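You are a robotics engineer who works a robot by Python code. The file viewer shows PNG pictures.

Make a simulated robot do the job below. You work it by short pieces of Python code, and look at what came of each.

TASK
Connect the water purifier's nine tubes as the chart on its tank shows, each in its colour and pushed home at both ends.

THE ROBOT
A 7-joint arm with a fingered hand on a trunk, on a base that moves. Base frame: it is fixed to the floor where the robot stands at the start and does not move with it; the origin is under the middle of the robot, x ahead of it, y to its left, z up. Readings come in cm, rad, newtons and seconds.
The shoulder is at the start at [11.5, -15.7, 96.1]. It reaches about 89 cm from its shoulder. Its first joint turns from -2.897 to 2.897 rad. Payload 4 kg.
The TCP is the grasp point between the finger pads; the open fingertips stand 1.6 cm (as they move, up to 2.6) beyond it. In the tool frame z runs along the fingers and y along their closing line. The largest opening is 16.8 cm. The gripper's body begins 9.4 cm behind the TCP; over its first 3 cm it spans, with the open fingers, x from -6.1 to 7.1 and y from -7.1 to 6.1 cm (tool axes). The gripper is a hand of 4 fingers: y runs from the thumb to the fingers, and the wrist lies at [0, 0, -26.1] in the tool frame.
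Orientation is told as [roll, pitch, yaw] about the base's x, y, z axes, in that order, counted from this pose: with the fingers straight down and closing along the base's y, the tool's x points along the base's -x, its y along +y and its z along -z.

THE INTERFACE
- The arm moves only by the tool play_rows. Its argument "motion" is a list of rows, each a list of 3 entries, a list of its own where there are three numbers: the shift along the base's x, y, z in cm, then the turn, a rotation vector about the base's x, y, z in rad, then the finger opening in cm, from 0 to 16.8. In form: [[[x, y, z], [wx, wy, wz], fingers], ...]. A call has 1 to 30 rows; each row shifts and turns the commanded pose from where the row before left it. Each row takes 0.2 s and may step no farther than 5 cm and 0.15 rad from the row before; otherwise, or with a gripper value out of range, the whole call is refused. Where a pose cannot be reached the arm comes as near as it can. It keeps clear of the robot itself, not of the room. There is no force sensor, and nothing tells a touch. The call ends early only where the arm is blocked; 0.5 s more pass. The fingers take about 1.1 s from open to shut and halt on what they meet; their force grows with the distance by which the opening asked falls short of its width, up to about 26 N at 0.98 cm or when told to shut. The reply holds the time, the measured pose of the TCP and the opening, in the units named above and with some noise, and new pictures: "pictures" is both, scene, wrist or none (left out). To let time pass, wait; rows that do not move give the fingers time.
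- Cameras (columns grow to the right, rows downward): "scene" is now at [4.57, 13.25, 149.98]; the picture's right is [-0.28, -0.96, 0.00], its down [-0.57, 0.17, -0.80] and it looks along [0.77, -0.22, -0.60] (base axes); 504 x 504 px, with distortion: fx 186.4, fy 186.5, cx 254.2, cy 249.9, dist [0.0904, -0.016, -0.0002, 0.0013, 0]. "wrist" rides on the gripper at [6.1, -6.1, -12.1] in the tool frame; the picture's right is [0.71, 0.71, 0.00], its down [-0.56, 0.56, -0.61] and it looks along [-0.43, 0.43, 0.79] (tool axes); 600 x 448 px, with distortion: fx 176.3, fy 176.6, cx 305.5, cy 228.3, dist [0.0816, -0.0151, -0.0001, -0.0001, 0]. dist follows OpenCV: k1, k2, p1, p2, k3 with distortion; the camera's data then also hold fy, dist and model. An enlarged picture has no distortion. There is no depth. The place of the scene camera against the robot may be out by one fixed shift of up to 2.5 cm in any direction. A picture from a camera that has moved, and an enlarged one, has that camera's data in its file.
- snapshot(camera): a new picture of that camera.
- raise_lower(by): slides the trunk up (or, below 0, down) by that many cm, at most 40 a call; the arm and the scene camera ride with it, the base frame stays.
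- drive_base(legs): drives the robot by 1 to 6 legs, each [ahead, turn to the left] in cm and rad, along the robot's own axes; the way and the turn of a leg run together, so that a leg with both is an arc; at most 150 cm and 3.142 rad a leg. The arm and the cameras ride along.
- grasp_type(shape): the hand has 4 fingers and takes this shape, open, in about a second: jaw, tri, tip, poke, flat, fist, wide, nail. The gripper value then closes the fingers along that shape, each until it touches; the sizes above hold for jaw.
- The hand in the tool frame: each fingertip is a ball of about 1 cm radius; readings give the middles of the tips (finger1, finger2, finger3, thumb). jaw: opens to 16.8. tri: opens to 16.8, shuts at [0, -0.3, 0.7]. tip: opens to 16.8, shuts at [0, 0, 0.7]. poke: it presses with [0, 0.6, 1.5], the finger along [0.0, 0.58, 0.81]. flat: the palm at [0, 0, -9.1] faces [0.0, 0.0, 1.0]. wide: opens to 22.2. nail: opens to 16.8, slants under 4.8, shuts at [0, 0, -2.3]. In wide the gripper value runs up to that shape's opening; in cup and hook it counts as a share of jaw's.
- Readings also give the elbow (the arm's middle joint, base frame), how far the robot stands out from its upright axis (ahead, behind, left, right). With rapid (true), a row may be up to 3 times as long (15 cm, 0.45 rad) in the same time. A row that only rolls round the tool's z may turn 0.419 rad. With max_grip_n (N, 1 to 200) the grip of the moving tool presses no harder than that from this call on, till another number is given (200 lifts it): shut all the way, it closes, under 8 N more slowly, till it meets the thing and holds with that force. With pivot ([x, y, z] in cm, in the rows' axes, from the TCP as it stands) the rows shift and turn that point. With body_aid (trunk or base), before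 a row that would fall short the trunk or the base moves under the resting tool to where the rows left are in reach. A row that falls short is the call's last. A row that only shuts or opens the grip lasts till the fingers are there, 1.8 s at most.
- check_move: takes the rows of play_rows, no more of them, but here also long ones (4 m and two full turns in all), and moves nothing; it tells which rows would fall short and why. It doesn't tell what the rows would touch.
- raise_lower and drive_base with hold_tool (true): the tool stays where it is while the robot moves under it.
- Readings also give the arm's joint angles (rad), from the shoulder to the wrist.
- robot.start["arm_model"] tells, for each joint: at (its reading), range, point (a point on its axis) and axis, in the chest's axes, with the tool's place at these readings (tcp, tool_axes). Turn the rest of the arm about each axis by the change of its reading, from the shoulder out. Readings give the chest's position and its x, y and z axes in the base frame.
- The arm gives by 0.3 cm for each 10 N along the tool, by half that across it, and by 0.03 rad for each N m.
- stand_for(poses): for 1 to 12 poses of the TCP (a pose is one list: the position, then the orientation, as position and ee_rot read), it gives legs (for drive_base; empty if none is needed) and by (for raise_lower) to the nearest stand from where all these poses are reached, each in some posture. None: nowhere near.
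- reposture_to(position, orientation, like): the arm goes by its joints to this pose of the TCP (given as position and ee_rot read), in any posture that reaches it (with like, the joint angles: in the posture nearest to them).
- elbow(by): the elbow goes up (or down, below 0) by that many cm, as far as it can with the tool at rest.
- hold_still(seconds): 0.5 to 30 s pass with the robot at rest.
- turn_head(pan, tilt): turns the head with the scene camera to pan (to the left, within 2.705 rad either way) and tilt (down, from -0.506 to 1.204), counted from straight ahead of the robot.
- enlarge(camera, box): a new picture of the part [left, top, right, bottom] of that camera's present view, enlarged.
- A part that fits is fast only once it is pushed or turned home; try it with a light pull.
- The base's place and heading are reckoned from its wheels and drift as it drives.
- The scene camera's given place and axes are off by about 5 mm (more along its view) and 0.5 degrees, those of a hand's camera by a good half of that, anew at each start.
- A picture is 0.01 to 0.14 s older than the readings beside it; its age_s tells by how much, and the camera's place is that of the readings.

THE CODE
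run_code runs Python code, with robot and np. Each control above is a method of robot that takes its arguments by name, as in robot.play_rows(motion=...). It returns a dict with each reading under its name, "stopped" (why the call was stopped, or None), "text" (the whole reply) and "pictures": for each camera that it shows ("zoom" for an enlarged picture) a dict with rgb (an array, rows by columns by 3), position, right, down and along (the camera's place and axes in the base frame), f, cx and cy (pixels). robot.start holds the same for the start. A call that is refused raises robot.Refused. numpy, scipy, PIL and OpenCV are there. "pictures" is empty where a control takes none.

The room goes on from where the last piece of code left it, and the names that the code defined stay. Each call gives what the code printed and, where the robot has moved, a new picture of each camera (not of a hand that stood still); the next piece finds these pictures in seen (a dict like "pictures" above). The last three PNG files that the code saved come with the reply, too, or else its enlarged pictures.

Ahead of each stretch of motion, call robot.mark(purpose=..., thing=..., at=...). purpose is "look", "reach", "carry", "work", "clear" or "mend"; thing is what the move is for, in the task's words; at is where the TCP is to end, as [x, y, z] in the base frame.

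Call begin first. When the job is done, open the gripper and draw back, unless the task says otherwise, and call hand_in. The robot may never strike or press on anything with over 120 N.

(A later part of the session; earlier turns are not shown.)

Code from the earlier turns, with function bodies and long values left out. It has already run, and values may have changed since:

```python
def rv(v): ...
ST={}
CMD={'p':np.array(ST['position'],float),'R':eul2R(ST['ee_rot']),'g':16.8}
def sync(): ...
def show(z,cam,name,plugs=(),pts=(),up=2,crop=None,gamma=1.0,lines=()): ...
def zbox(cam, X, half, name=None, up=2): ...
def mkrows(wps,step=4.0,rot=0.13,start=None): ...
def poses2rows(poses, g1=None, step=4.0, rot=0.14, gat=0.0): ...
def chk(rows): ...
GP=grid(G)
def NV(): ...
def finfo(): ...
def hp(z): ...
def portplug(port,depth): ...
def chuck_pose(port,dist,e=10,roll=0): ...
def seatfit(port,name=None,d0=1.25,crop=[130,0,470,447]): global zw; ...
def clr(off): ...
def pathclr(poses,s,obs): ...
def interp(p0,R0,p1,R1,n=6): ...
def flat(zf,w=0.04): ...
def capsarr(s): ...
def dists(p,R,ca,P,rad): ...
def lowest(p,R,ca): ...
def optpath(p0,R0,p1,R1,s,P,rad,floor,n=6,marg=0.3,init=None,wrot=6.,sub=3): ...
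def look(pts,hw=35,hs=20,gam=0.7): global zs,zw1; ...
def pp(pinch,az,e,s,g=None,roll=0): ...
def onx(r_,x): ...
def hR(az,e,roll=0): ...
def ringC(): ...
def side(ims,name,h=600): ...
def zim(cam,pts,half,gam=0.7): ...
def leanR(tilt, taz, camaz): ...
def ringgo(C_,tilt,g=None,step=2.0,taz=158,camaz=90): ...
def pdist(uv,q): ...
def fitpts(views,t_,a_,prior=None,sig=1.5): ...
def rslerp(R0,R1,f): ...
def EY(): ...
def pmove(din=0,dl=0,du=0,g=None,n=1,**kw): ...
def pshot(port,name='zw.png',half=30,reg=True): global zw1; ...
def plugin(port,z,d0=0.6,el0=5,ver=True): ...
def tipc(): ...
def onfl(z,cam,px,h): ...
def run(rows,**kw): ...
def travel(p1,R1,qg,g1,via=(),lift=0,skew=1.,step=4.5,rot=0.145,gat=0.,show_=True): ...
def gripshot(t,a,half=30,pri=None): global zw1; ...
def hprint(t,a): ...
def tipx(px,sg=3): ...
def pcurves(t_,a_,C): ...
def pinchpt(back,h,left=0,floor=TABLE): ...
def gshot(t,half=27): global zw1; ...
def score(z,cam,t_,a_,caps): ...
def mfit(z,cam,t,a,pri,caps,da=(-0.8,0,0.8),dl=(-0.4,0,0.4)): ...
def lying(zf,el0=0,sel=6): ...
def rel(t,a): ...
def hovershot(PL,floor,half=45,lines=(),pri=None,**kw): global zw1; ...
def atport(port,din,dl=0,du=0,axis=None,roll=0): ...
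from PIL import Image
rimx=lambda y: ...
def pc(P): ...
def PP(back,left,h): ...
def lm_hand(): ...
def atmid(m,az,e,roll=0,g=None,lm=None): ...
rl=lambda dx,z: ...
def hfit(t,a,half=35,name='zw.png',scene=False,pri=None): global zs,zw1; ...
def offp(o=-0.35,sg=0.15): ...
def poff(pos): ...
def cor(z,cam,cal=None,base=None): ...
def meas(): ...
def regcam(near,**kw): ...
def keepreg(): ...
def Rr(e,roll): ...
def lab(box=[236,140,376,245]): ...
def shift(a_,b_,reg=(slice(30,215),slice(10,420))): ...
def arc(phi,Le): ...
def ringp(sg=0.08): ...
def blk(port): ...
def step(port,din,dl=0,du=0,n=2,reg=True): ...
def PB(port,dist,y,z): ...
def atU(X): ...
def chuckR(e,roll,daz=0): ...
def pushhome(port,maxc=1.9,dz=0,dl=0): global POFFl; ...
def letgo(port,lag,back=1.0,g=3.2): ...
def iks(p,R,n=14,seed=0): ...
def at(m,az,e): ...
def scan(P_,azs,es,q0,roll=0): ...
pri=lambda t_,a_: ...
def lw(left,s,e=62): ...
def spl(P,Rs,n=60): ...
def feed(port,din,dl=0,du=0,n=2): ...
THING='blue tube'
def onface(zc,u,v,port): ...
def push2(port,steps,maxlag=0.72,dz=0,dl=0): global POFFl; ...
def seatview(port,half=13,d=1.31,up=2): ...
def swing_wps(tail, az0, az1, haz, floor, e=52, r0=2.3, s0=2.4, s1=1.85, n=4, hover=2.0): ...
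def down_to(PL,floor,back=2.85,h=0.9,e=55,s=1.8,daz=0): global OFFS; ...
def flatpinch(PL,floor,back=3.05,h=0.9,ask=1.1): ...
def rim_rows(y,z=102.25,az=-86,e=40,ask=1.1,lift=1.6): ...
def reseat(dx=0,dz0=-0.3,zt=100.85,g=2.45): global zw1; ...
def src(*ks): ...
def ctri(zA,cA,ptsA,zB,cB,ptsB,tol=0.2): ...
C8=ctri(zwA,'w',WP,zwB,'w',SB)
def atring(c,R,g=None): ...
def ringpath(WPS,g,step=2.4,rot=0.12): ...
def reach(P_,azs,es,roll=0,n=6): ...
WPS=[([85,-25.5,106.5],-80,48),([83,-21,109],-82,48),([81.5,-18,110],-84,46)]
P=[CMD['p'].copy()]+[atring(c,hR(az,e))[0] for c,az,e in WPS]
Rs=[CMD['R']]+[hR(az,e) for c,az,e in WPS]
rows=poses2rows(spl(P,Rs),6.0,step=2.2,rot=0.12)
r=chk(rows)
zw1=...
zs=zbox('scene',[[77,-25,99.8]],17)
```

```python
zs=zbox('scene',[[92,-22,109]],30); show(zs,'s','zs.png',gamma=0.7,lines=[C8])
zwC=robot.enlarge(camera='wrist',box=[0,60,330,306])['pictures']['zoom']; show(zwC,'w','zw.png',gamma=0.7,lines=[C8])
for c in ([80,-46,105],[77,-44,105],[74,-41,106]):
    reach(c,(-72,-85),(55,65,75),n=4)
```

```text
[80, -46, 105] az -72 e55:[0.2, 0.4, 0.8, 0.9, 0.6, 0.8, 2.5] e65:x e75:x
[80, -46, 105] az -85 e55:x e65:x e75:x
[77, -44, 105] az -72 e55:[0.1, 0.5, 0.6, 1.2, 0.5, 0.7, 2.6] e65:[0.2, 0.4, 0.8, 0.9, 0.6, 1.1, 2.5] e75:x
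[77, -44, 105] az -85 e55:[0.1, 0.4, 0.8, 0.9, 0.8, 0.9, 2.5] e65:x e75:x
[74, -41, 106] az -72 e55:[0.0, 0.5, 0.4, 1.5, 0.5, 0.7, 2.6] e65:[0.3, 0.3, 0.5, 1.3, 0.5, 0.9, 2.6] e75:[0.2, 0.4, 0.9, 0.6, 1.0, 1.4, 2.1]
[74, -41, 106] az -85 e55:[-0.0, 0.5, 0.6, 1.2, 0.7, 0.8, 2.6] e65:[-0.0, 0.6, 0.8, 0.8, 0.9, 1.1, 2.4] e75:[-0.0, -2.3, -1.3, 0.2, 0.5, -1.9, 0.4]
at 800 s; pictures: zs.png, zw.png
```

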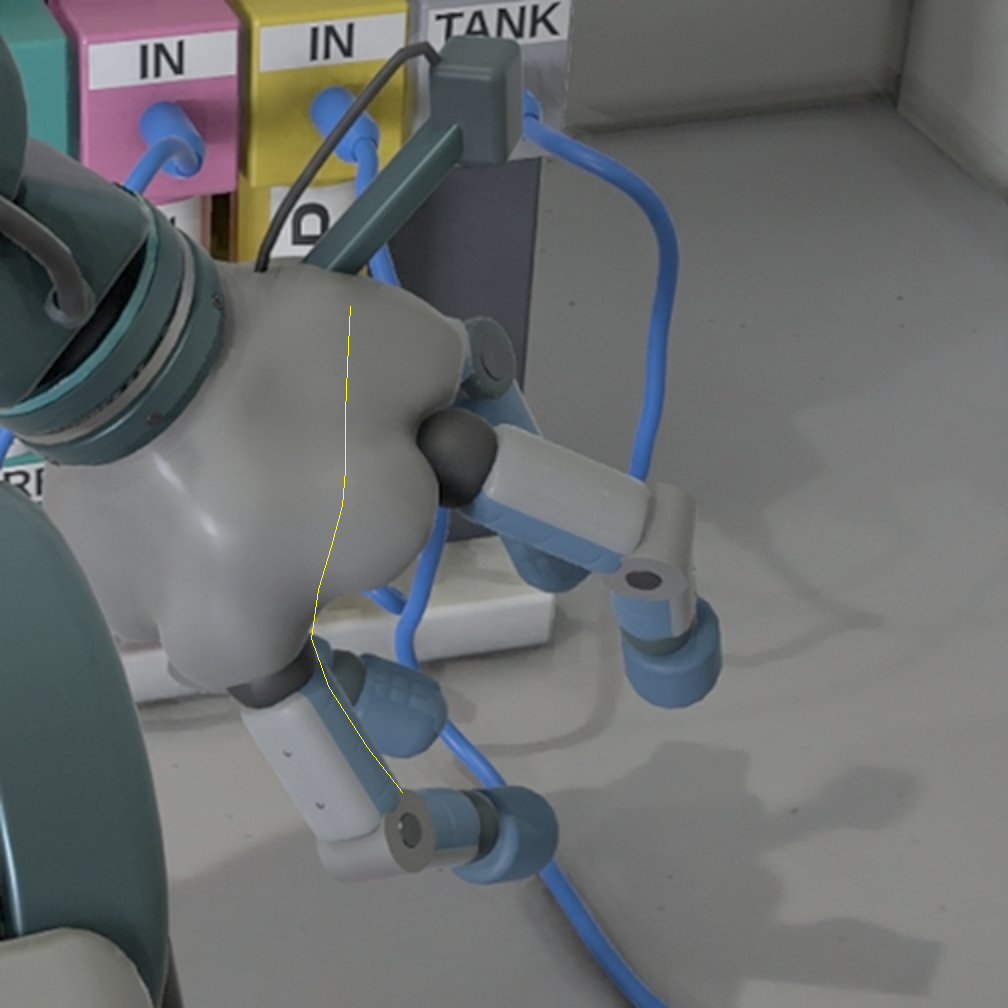

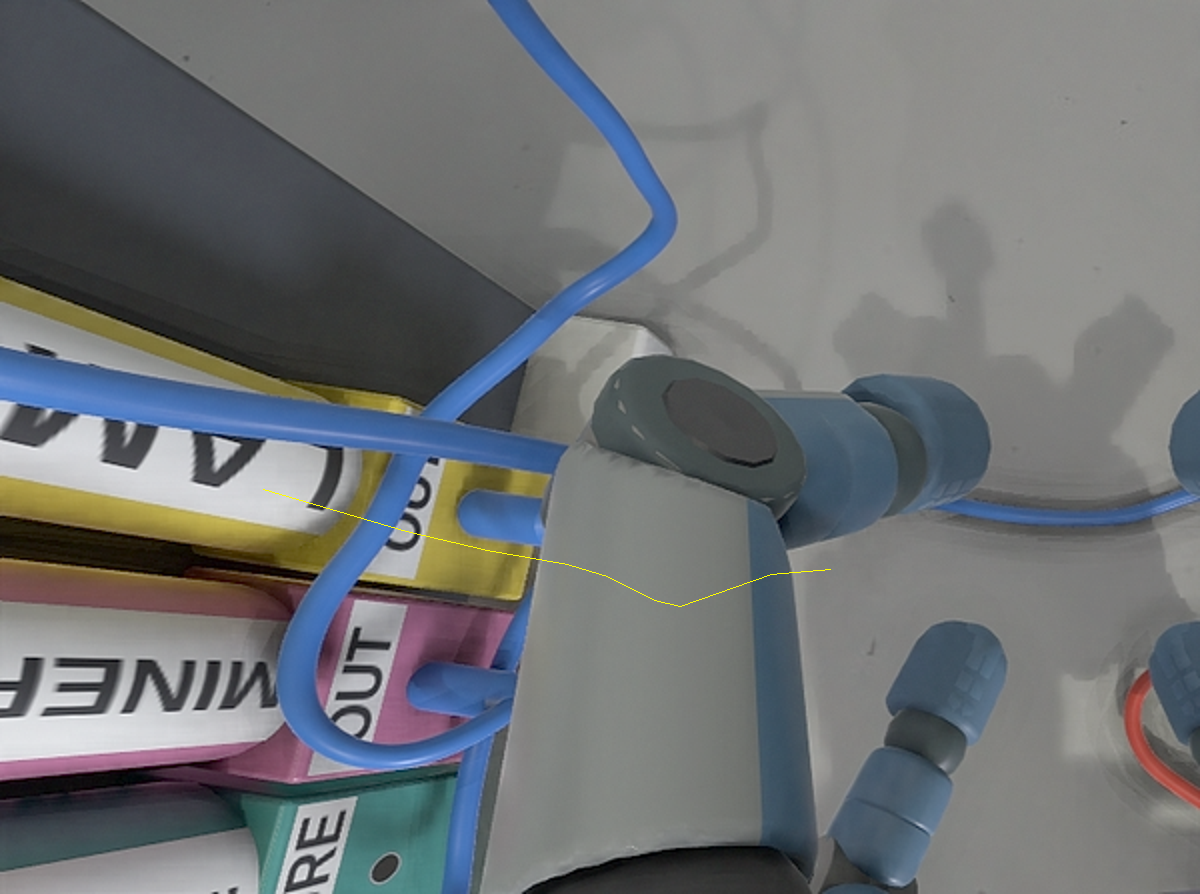

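```python
C8=ctri(zwC,'w',[(20,372),(150,395),(300,423),(420,437),(555,456)],zs,'s',[(365,160),(370,215),(383,270),(415,370),(438,460),(436,530),(420,590),(405,640),(425,690),(470,755)])
print(onfl(zs,'s',[(470,755),(560,880),(650,995)],99.43))
```

```text
(20, 372) 33 [ 93.04 -17.55 117.97] 0.02
(150, 395) 48 [ 92.65 -17.65 117.22] 0.0
(300, 423) 68 [ 91.78 -17.72 116.4 ] 0.02
(420, 437) 89 [ 91.26 -17.98 115.35] 0.02
(555, 456) 118 [ 90.34 -18.26 113.98] 0.0
[[ 93.24 -21.74  99.43]
 [ 86.34 -21.88  99.43]
 [ 80.56 -22.2   99.43]]
at 800 s; pictures: none, as the robot has not moved
```

```python
rows,ok=ringpath([([83.5,-17,111.5],-52,38),([86.3,-17.2,113],-22,27)],6.0,step=3,rot=0.145)
if ok:
    robot.mark(purpose='mend',thing=THING,at=[86.3,-17.2,113]); run(rows); regcam('T7')
    zwB=robot.enlarge(camera='wrist',box=[140,30,470,276])['pictures']['zoom']; show(zwB,'w','zw.png',gamma=0.7,lines=[C8])
    zs=zbox('scene',[[92,-22,109]],30); show(zs,'s','zs.png',gamma=0.7,lines=[C8])
```

```text
[83.5, -17, 111.5] [-0.23  0.21  0.2   1.82  0.74  0.36  2.73] 0.0 14.7
[86.3, -17.2, 113] [ 0.08  0.12 -0.03  2.18  0.16 -0.09  2.45] 0.0 11.5
8 rows: every row is in reach
t 802.4 stop None cmd [ 85.76 -17.09 112.78] read-cmd [-0.12  0.1   0.56] g 6.0 q [-0.16  0.53 -0.    2.12  0.   -0.08  2.36]
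   err [0.09 0.05 0.48] [-0.   -0.    0.01]
reg ['T5', 'B4', 'B3', 'B2'] [ 0.   -0.05 -0.04] sd [0.05 0.04 0.03] rms 0.57
at 802 s; pictures: scene, wrist, zw.png, zs.png
```

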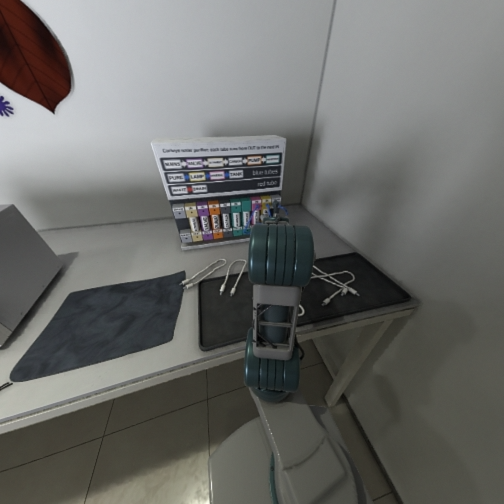

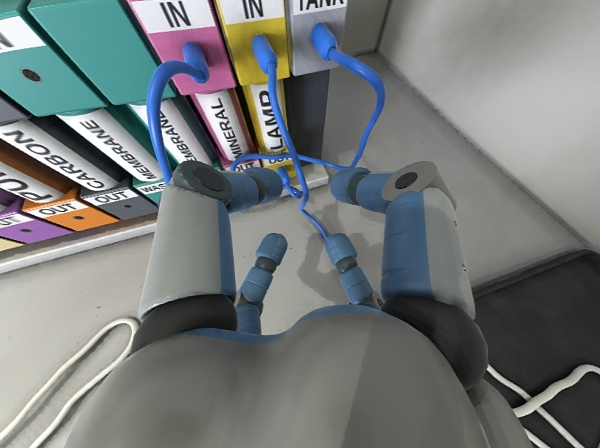

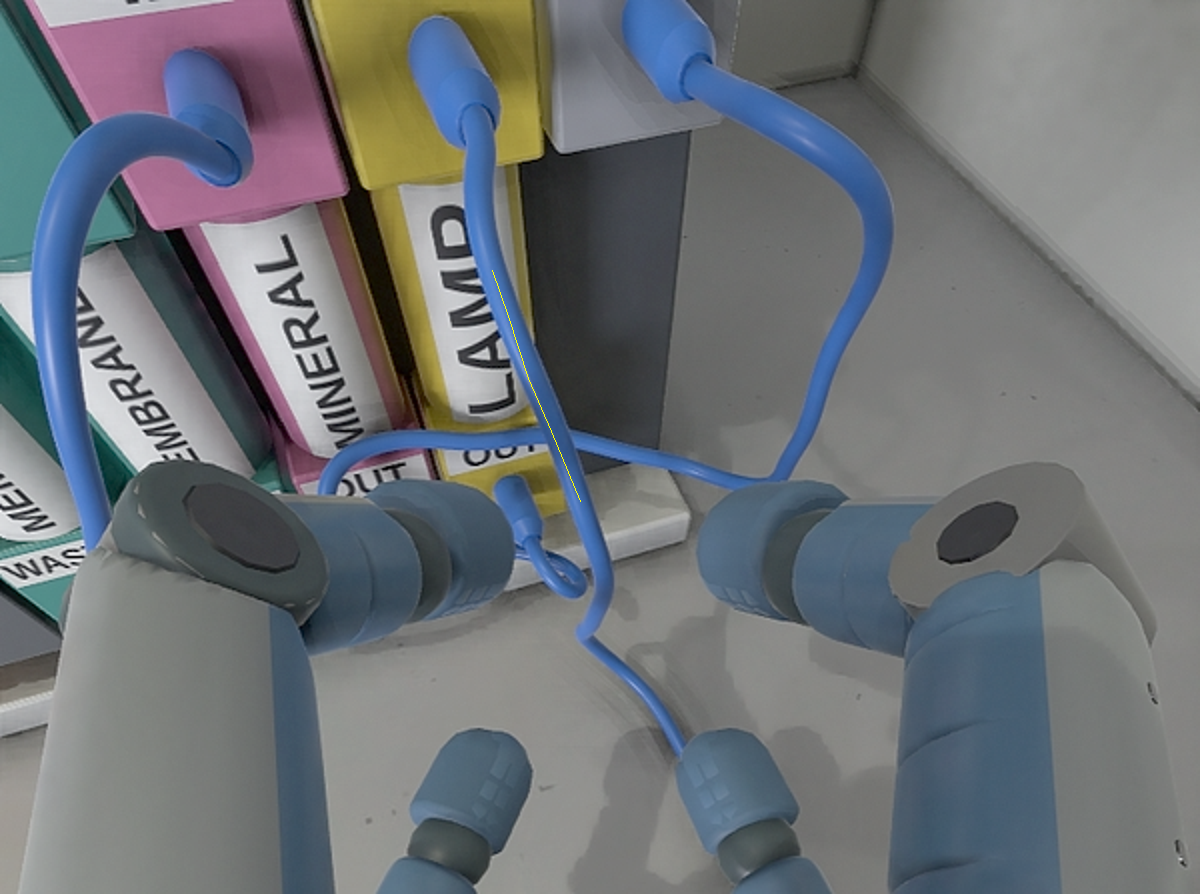

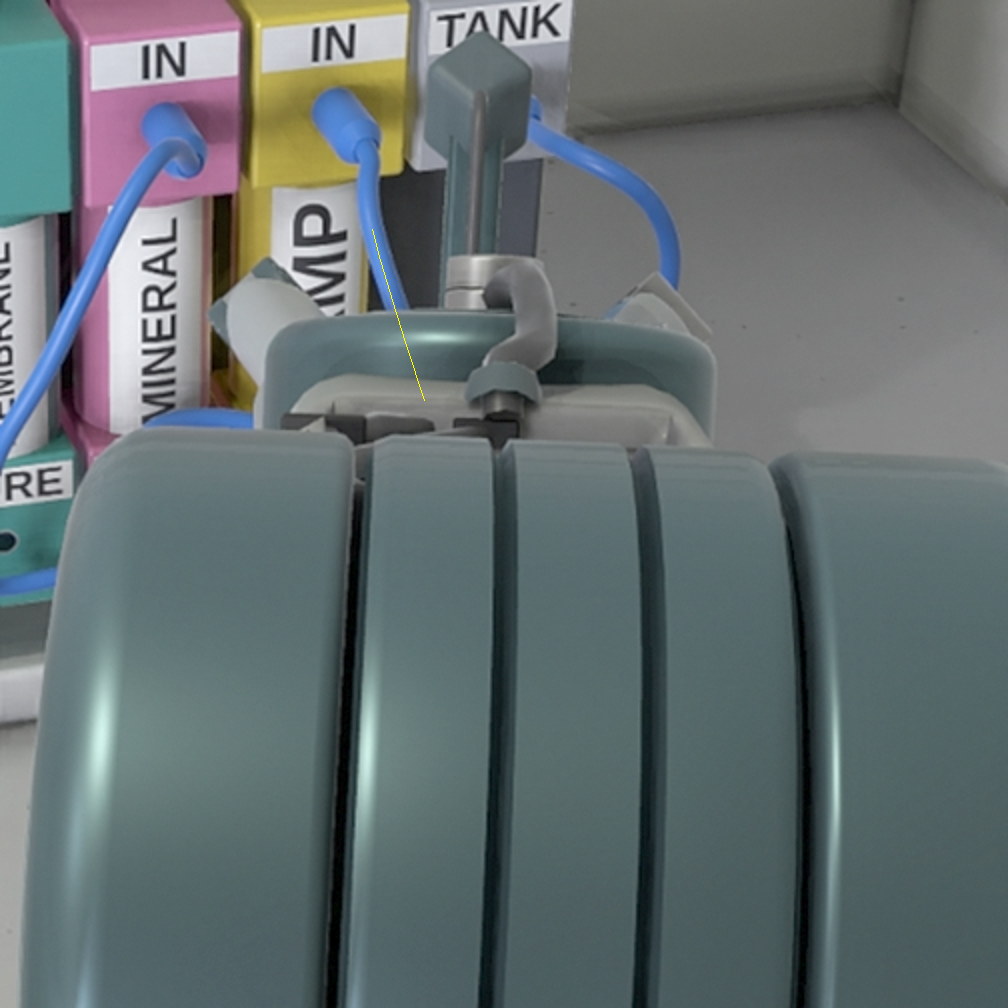

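```python
robot.mark(purpose='mend',thing=THING,at=[93.6,-20,112.3])
w=atring([93.6,-20,112.3],hR(-24,25),6.0)
rows=mkrows([w],step=2.7)+[[[0,0,0],[0,0,0],1.5]]
r=chk(rows)
if 'every row' in r['text']:
    run(rows,quiet=True); look1=robot.snapshot(camera='wrist')['pictures']['wrist']['rgb']; Image.fromarray(look1).save('a.png')
    rows,ok=ringpath([([90.8,-24.3,111.3],-42,27),([87.3,-32,110.3],-60,29),([82,-42,111],-72,32)],1.5,step=2.5,rot=0.13)
    if ok:
        robot.mark(purpose='mend',thing=THING,at=[82,-42,111]); run(rows)
        zs=zbox('scene',[tipc(),[80,-36,100]],22); show(zs,'s','zs.png',gamma=0.6)
```

```text
4 rows: every row is in reach
[90.8, -24.3, 111.3] [-0.23  0.47  0.38  1.72  0.44 -0.    2.6 ] 0.0 11.2
[87.3, -32, 110.3] [-0.2   0.45  0.53  1.51  0.68  0.16  2.69] 0.0 18.6
[82, -42, 111] [-0.06  0.46  0.59  1.33  0.74  0.31  2.64] 0.0 28.8
11 rows: every row is in reach
STOPPED t: 808.7
position: [88.73, -29.46, 112.04]
ee_rot: [-0.921, 0.729, 1.014]
gripper_width: 1.81
shape: jaw
fingertips: [[0.91, 0.02, 0.3], [0.01, 1.47, 0.49], [-1.15, -0.02, 0.33], [0.01, -1.48, 0.43]]
joint angles: [-0.22, 0.442, 0.531, 1.463, 0.717, 0.161, 2.608]
elbow: [52.14, 0.61, 131.49]
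joints allow a turn about the tool's z of: [0.349, -5.585]
trunk travel left (down, up): [-59.0, 0.0]
robot x, y, heading: [13.89, -0.34, 0.014]
stands out: [78.7, 25.5, 26.7, 32.4]
chest position: [14.08, 0.21, 110.8]
chest axes: [[0.9999, 0.0119, -0.0008], [-0.0119, 0.9999, -0.002], [0.0008, 0.002, 1.0]]
head pan, tilt: [-0.281, 0.641]
stopped in row 10: the arm was blocked; the commanded pose is now the measured one
t 808.7 stop stopped in row 10: the arm was blocked; the commanded pose is now the measured one cmd [ 88.66 -29.48 112.12] read-cmd [ 0.07  0.02 -0.08] g 1.81 q [-0.22  0.44  0.53  1.46  0.72  0.16  2.61]
   err [0. 0. 0.] [0. 0. 0.]
at 809 s; pictures: scene, wrist, a.png, zs.png
```

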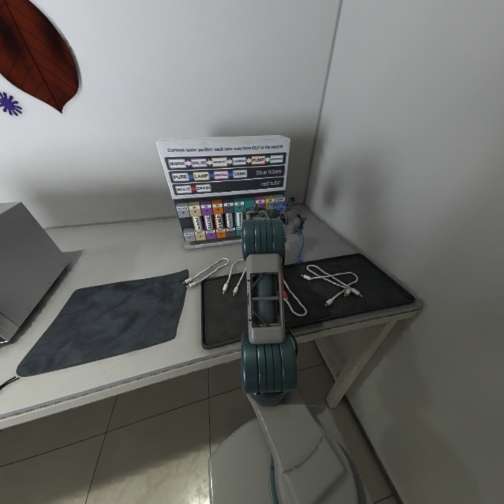

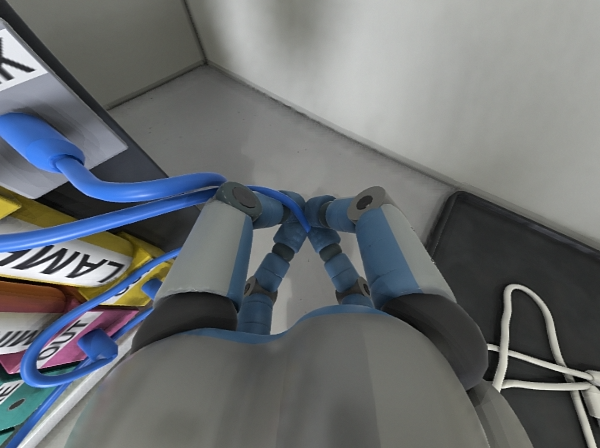

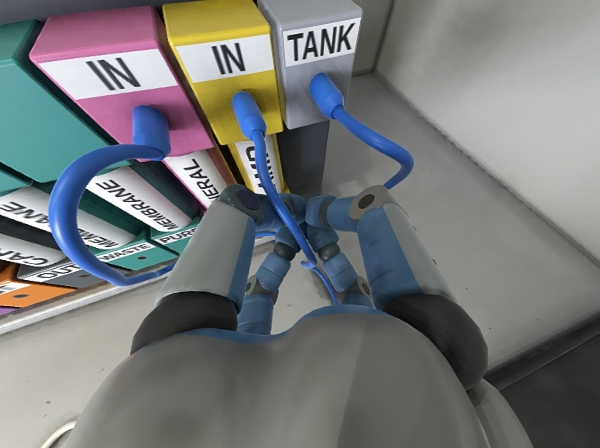

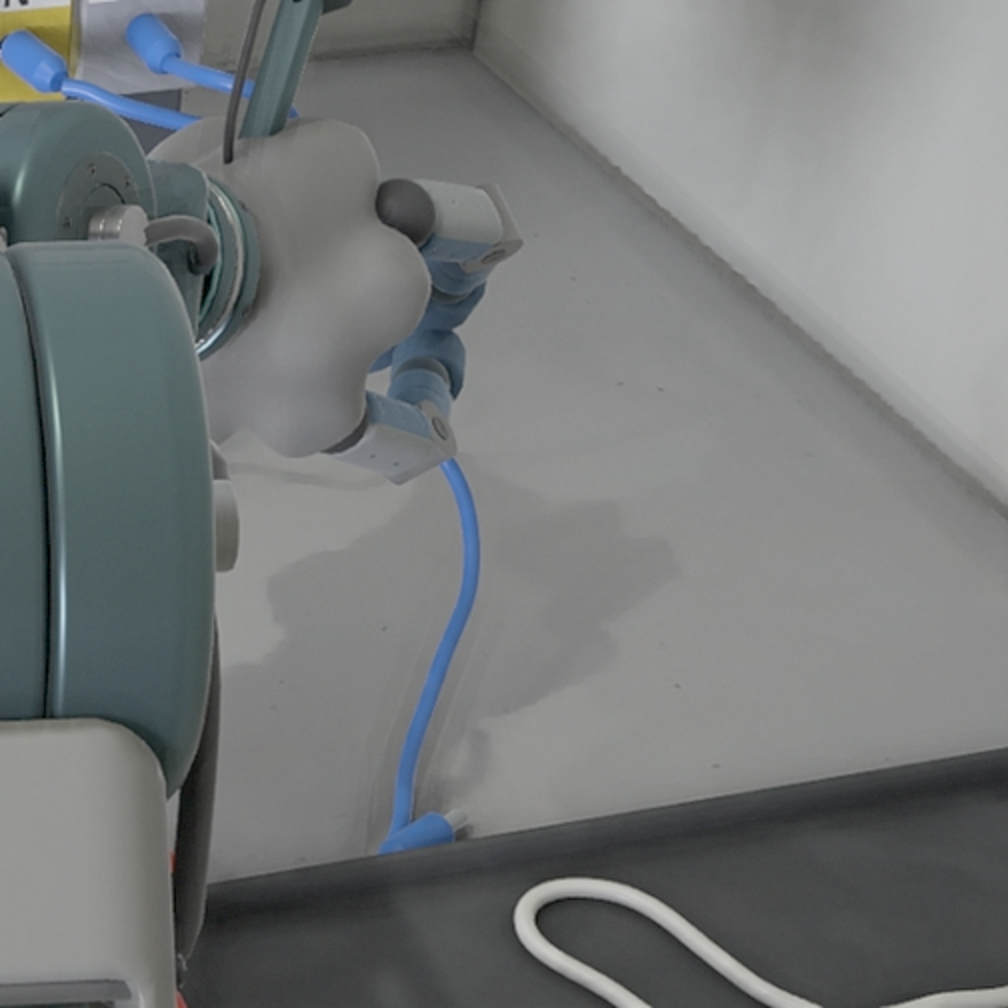

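```python
zs=zbox('scene',[GP['B0'],GP['T9'],GP['T0'],[92,-25,100]],12); show(zs,'s','zs.png',gamma=0.7,pts=list(GP.values()))
zwB=robot.enlarge(camera='wrist',box=[0,90,400,389])['pictures']['zoom']; show(zwB,'w','zw.png',gamma=0.7,pts=[GP[k] for k in ('T9','T8','B8','B7','B6')])
src('cor','_cor0','_regcam','sync','upd')
```

```text
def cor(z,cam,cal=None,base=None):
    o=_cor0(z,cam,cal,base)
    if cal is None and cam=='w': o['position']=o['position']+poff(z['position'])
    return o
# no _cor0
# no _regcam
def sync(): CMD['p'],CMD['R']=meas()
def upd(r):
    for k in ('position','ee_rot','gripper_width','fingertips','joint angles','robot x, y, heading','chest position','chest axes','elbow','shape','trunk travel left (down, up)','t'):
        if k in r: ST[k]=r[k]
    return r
at 809 s; pictures: zs.png, zw.png
```

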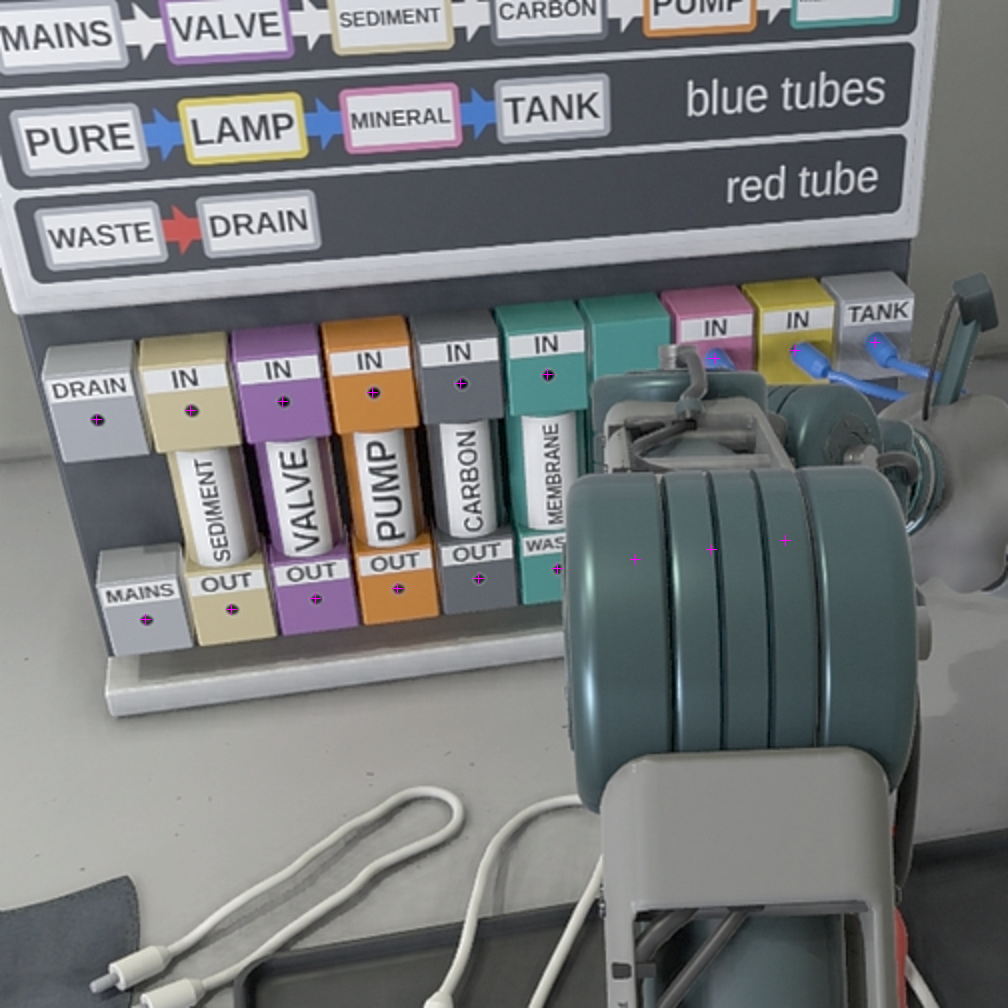

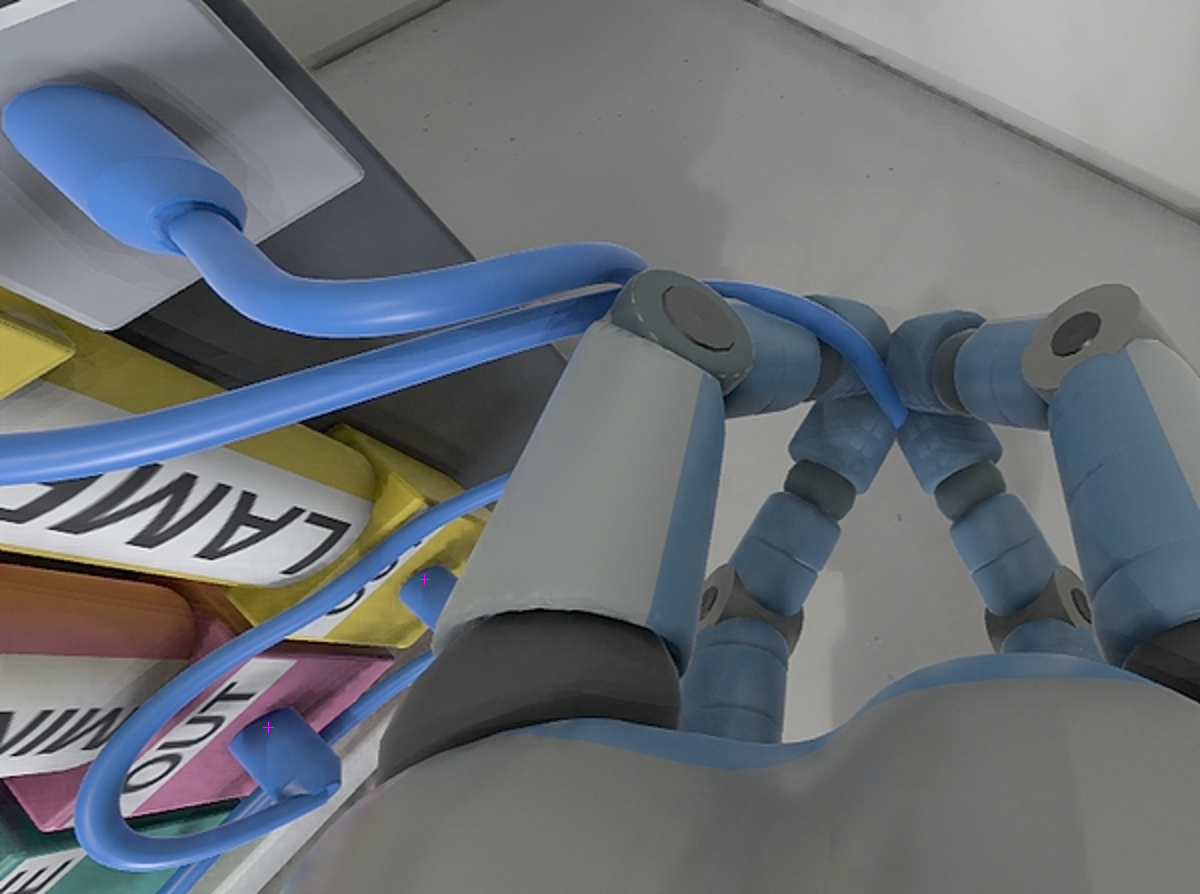

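```python
robot.mark(purpose='mend',thing=THING,at=CMD['p'].tolist())
run([[[0,0,0],[0,0,0],4.0]]); finfo()
zs=zbox('scene',[GP['T8'],GP['T9']],12); show(zs,'s','zs.png',gamma=0.7,pts=list(GP.values()),plugs=[portplug(k,1.31) for k in ('T8','T9','T7')])
zwB=robot.enlarge(camera='wrist',box=[0,90,400,389])['pictures']['zoom']; show(zwB,'w','zw.png',gamma=0.7,pts=[GP[k] for k in ('T9','T8','B8','B7','B6')])
print(ST['robot x, y, heading'])
```

```text
t 810.2 stop None cmd [ 88.66 -29.48 112.12] read-cmd [-0.56 -0.77 -0.19] g 4.08 q [-0.21  0.44  0.54  1.45  0.72  0.19  2.62]
   err [-0.42 -0.83 -0.19] [ 0.02 -0.01 -0.03]
g 4.08 tips(u,w,z): cam side [ 2.04 -2.08  0.68] [2.13 2.07 0.74] far side [-2.13 -2.14  0.7 ] [-2.05  2.15  0.75] z world [113.48 109.79 109.69 113.4 ]
[13.89, -0.34, 0.012]
at 810 s; pictures: scene, wrist, zs.png, zw.png
```

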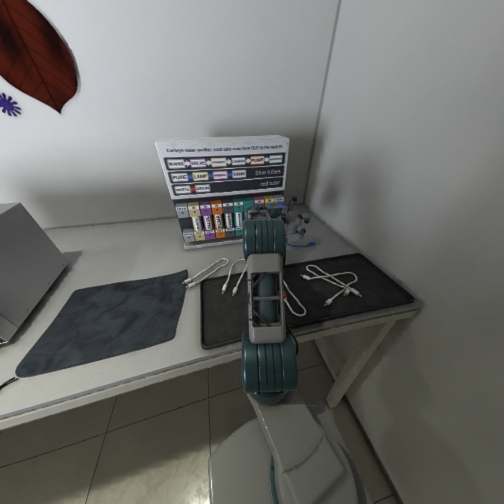

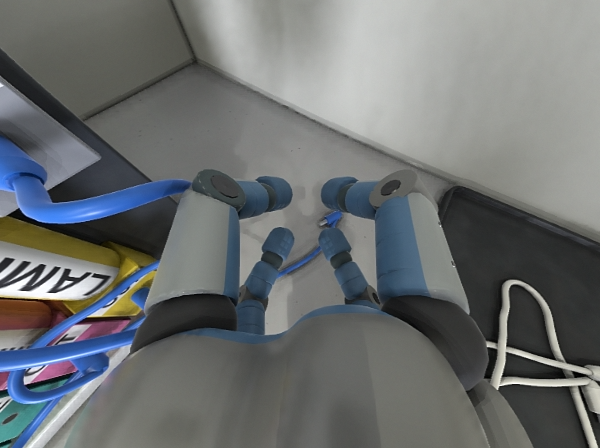

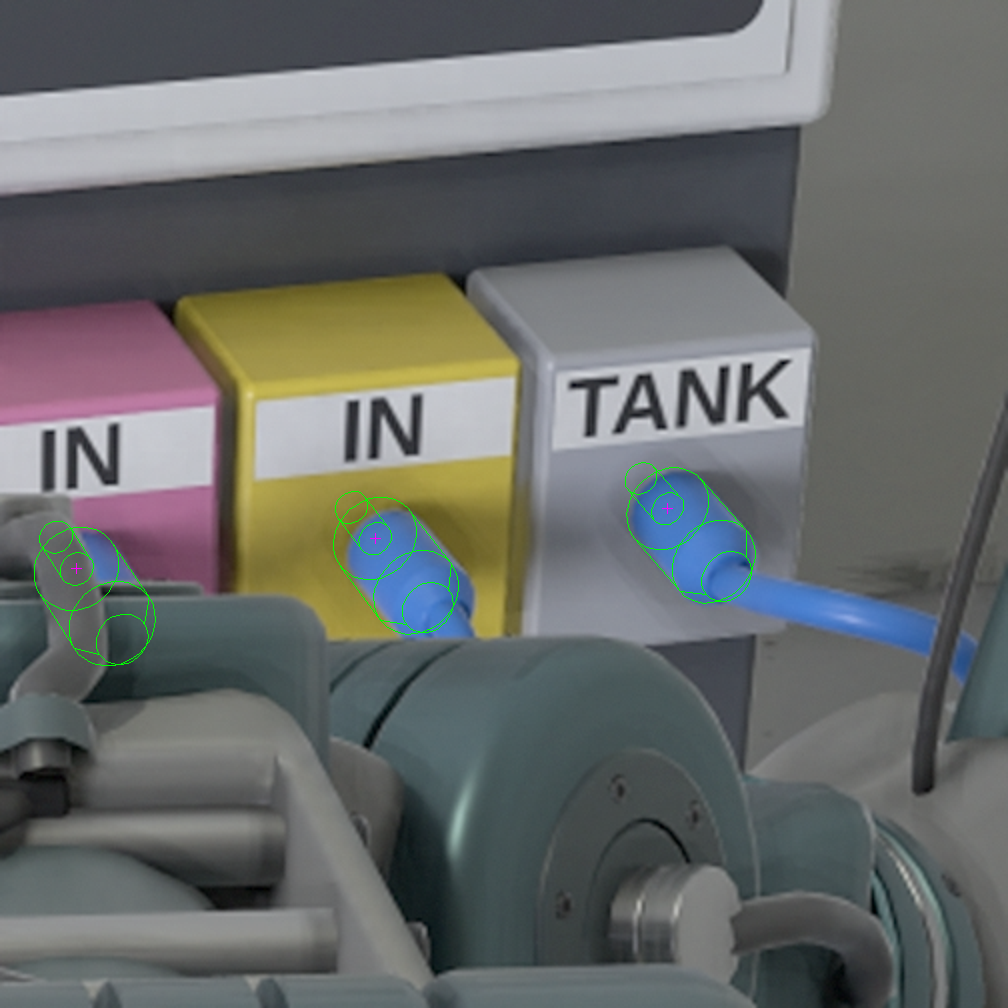

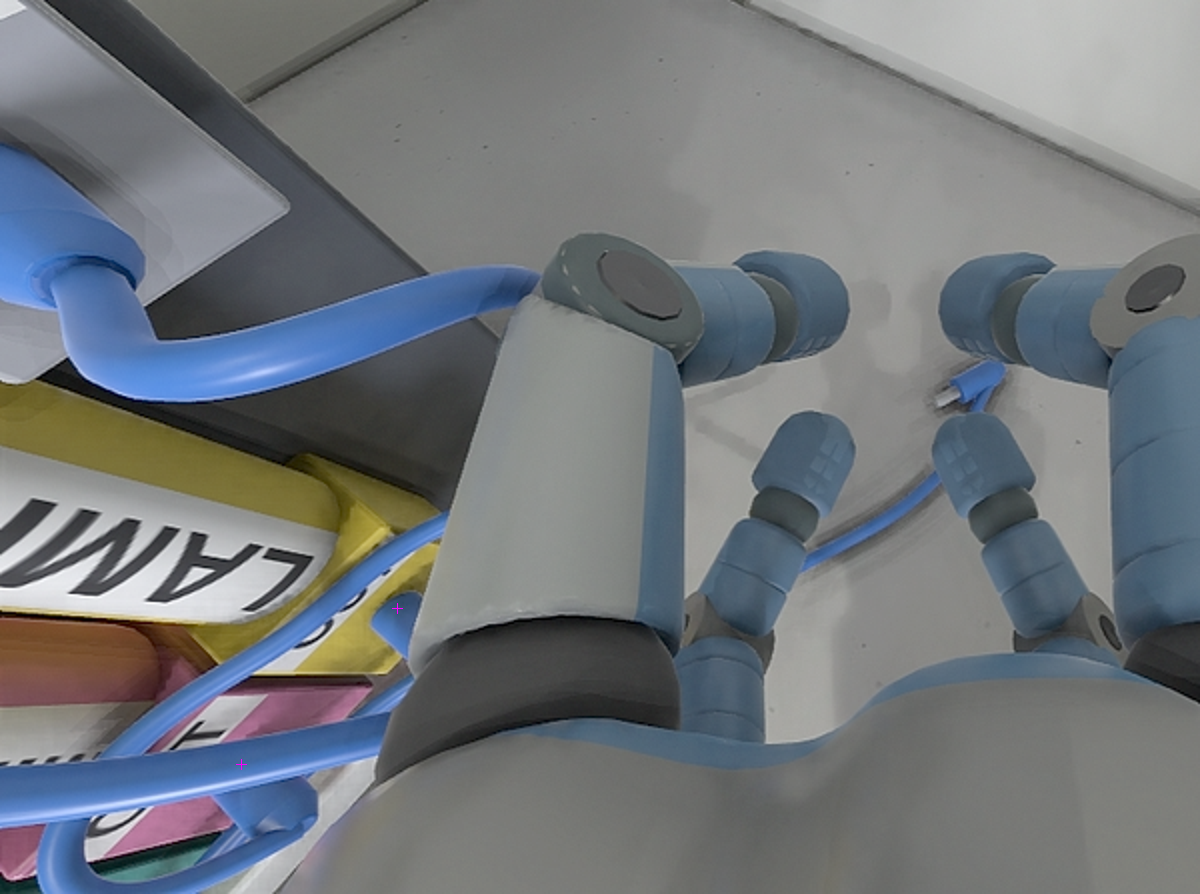

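```python
zs=zbox('scene',[[87,-34,99.8]],17); show(zs,'s','zs.png',gamma=0.7)
zw1=robot.enlarge(camera='wrist',box=[270,185,380,267])['pictures']['zoom']; show(zw1,'w','zw.png',gamma=0.6)
```

```text
at 810 s; pictures: zs.png, zw.png
```

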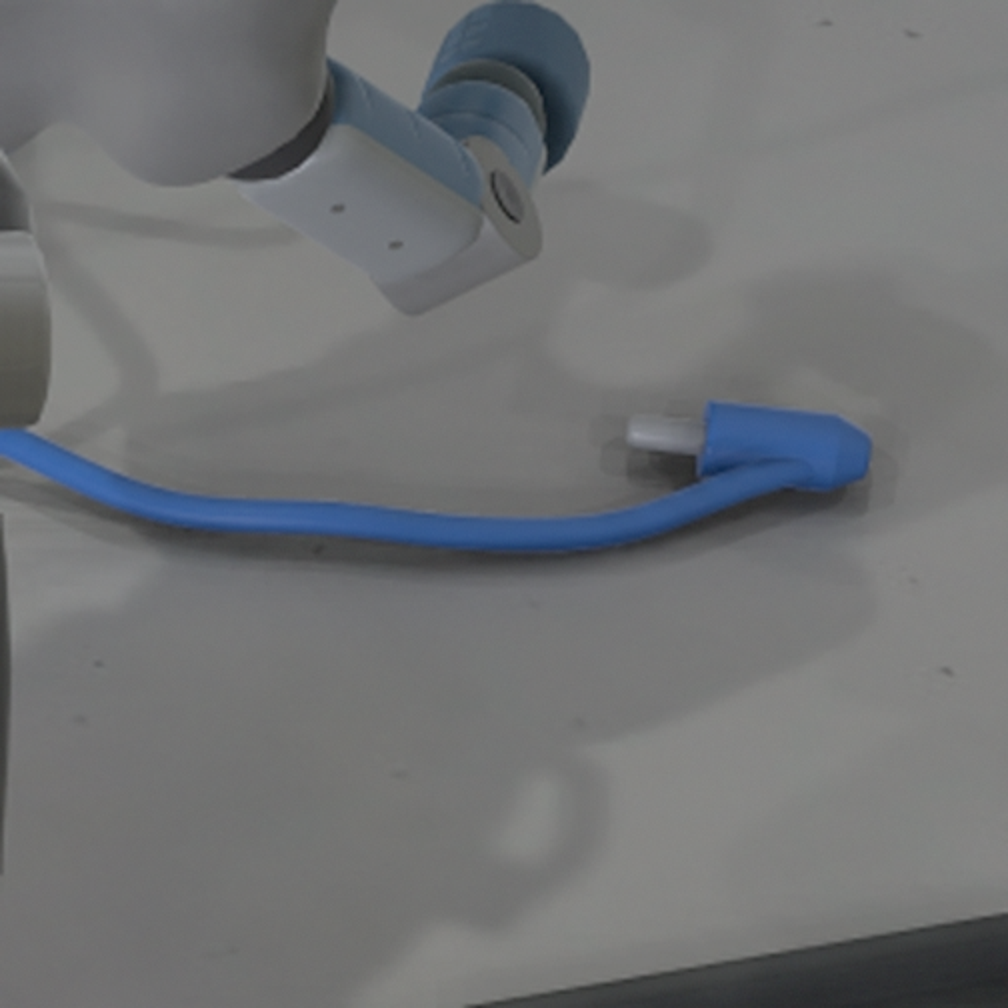

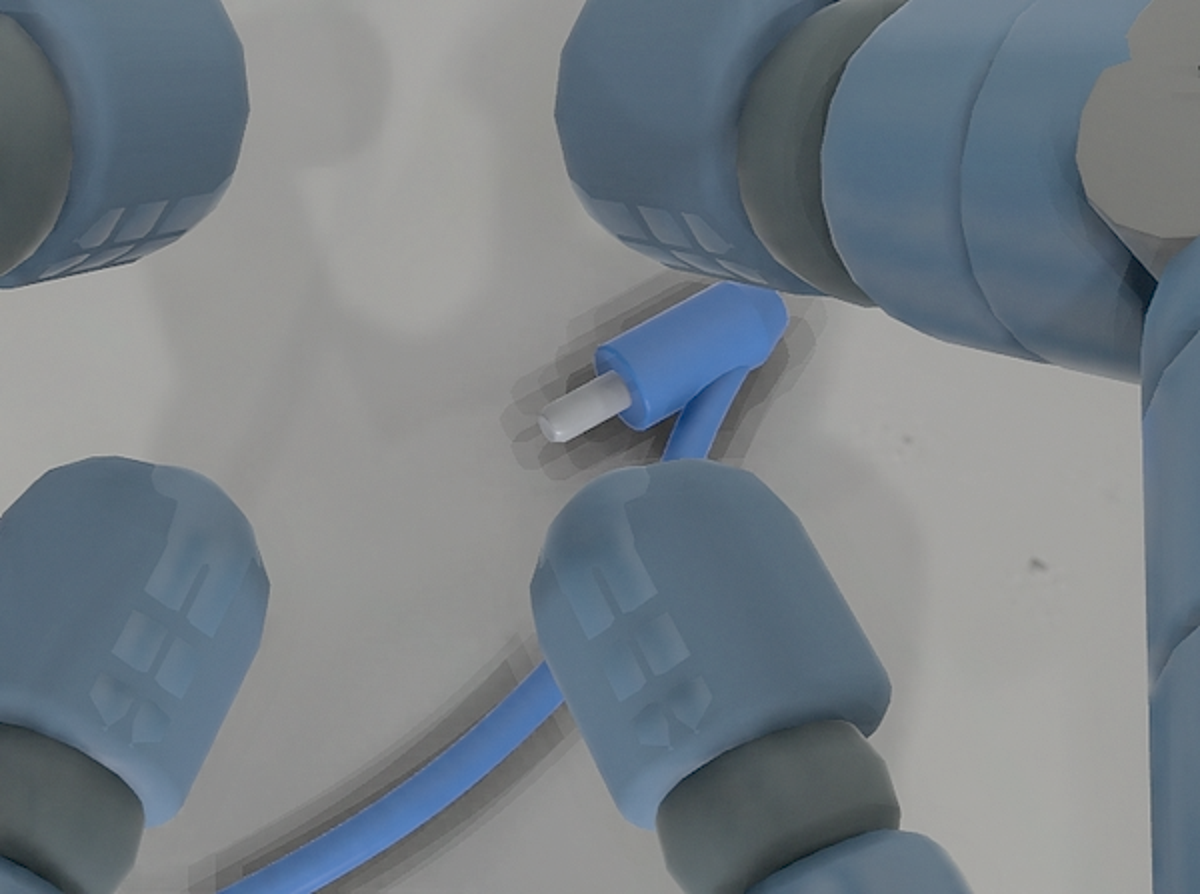

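```python
sync(); OFFS=np.array([0.0,0.05,0.45]); CMD['p']=np.array([88.66,-29.48,112.12]); 
print(CMD['R']); 
```

```text
[[-0.42 -0.79  0.45]
 [-0.64 -0.1  -0.77]
 [ 0.65 -0.6  -0.46]]
at 810 s; pictures: none, as the robot has not moved
```

```python
CMD['R']=rv(-np.array([0.02,-0.01,-0.03]))@CMD['R']
rows,ok=ringpath([([85,-26,114.5],-38,22),([84.5,-20.5,118],-12,13),([87,-17.9,119.4],-2,10)],4.5,step=3,rot=0.145)
if ok:
    robot.mark(purpose='mend',thing=THING,at=[86.5,-17.9,119.3]); run(rows); regcam('T8'); print(tipc())
    zwB=robot.enlarge(camera='wrist',box=[190,110,420,282])['pictures']['zoom']; show(zwB,'w','zw.png',gamma=0.7,plugs=[portplug('T8',1.31)])
    zs=zbox('scene',[[92,-22,109],[87,-37,100]],30); show(zs,'s','zs.png',gamma=0.7)
```

```text
[85, -26, 114.5] [-0.15  0.54  0.11  2.04  0.27 -0.17  2.52] 0.0 14.3
[84.5, -20.5, 118] [ 0.17  0.46 -0.1   2.3  -0.43 -0.35  2.1 ] 0.0 11.8
[87, -17.9, 119.4] [ 0.27  0.38  0.    2.21 -0.64 -0.35  1.98] 0.0 9.0
8 rows: every row is in reach
t 813.1 stop None cmd [ 86.39 -17.93 119.06] read-cmd [-0.4  -1.06  0.1 ] g 4.41 q [ 0.23  0.48  0.01  2.2  -0.67 -0.32  2.  ]
   err [-0.3  -1.04 -0.08] [ 0.03  0.01 -0.02]
reg ['T5', 'T4', 'T3', 'B3', 'T2', 'B2', 'B1'] [ 0.1  -0.01  0.06] sd [0.05 0.05 0.03] rms 0.41
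[ 86.87 -19.03 118.91]
at 813 s; pictures: scene, wrist, zw.png, zs.png
```

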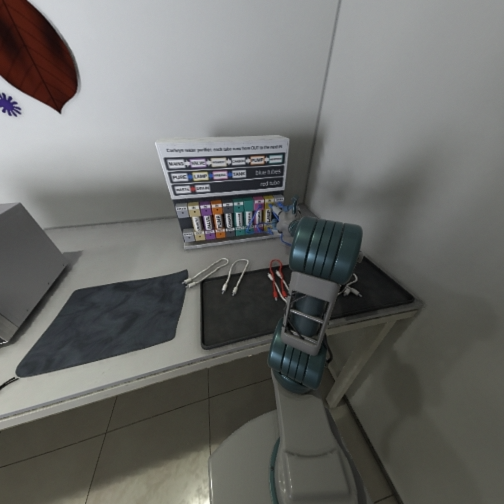

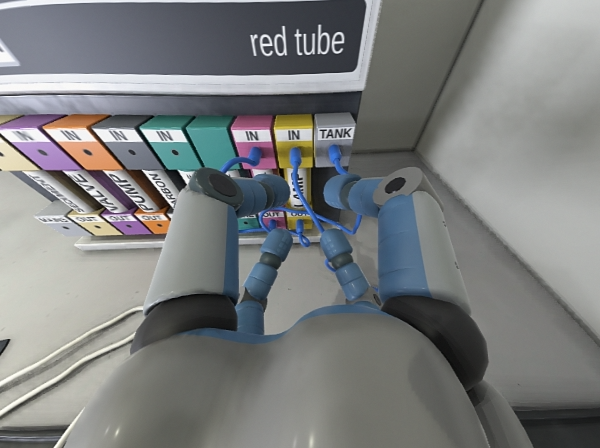

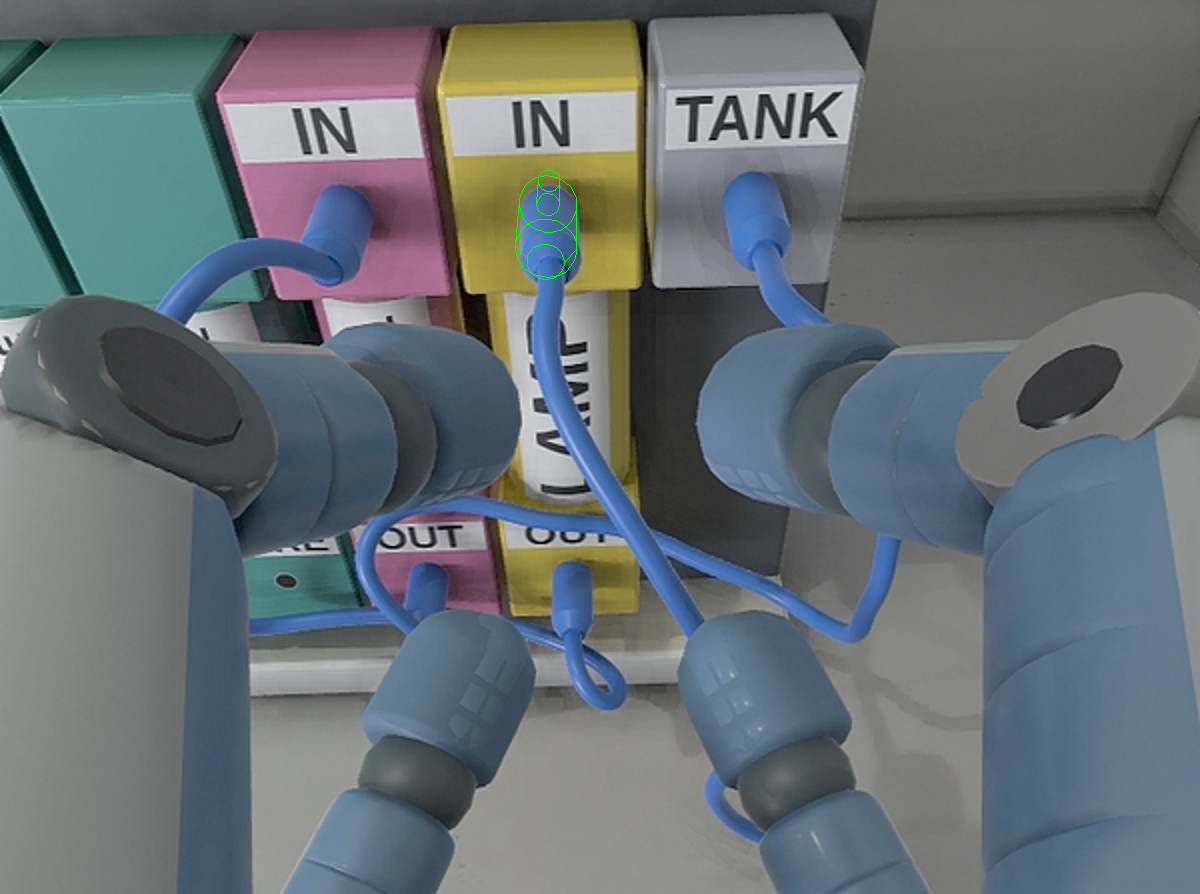

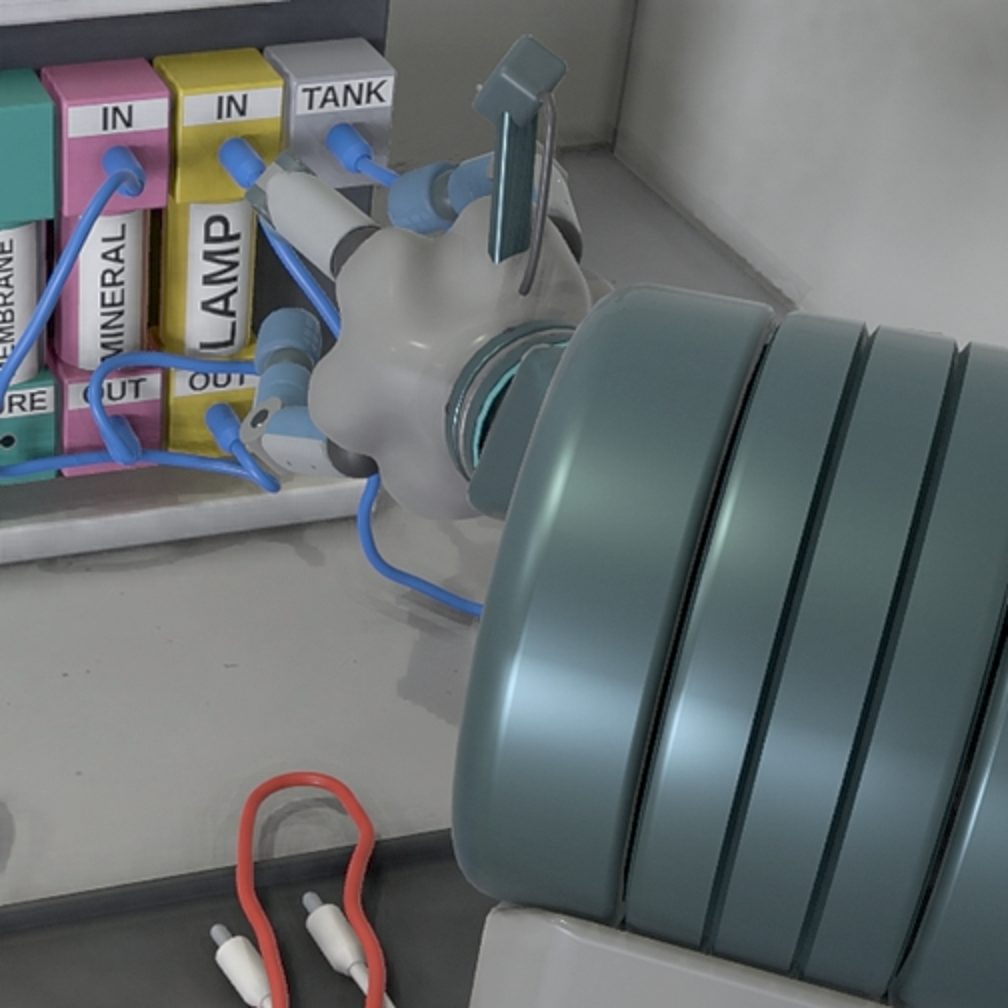

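```python
p,R=meas(); OFFS=np.array([0.03,0.08,0.5]); CMD['p']=p-OFFS; CMD['R']=rv(np.array([0,0,-0.008]))@R
d=seatfit('T8',d0=0.85)
p_,R_=chuck_pose('T8',2.35,10)
robot.mark(purpose='mend',thing=THING,at=(p_-OFFS).tolist())
rows=mkrows([(p_-OFFS-NV()*6,R_,4.5),(p_-OFFS,R_,3.2)],step=2.2)
r=chk(rows)
if 'every row' in r['text']:
    run(rows); regcam('T8'); print('ring',tipc()-GP['T8']); d=seatfit('T8','zw.png',d0=0.85,crop=None)
```

```text
T8 depth 1.19 gap 0.12
5 rows: every row is in reach
t 814.7 stop None cmd [ 95.78 -18.29 118.77] read-cmd [-0.23  0.29  0.52] g 3.11 q [ 0.15  0.39  0.29  1.81 -0.52 -0.29  2.1 ]
   err [-0.09  0.24  0.51] [0.   0.01 0.01]
reg ['T5', 'T4', 'T3', 'B3', 'B2', 'B1', 'B0'] [ 0.03  0.02 -0.01] sd [0.04 0.06 0.04] rms 0.57
ring [-2.52  0.32  0.04]
T8 depth 0.9 gap 0.41
at 815 s; pictures: scene, wrist, zw.png
```

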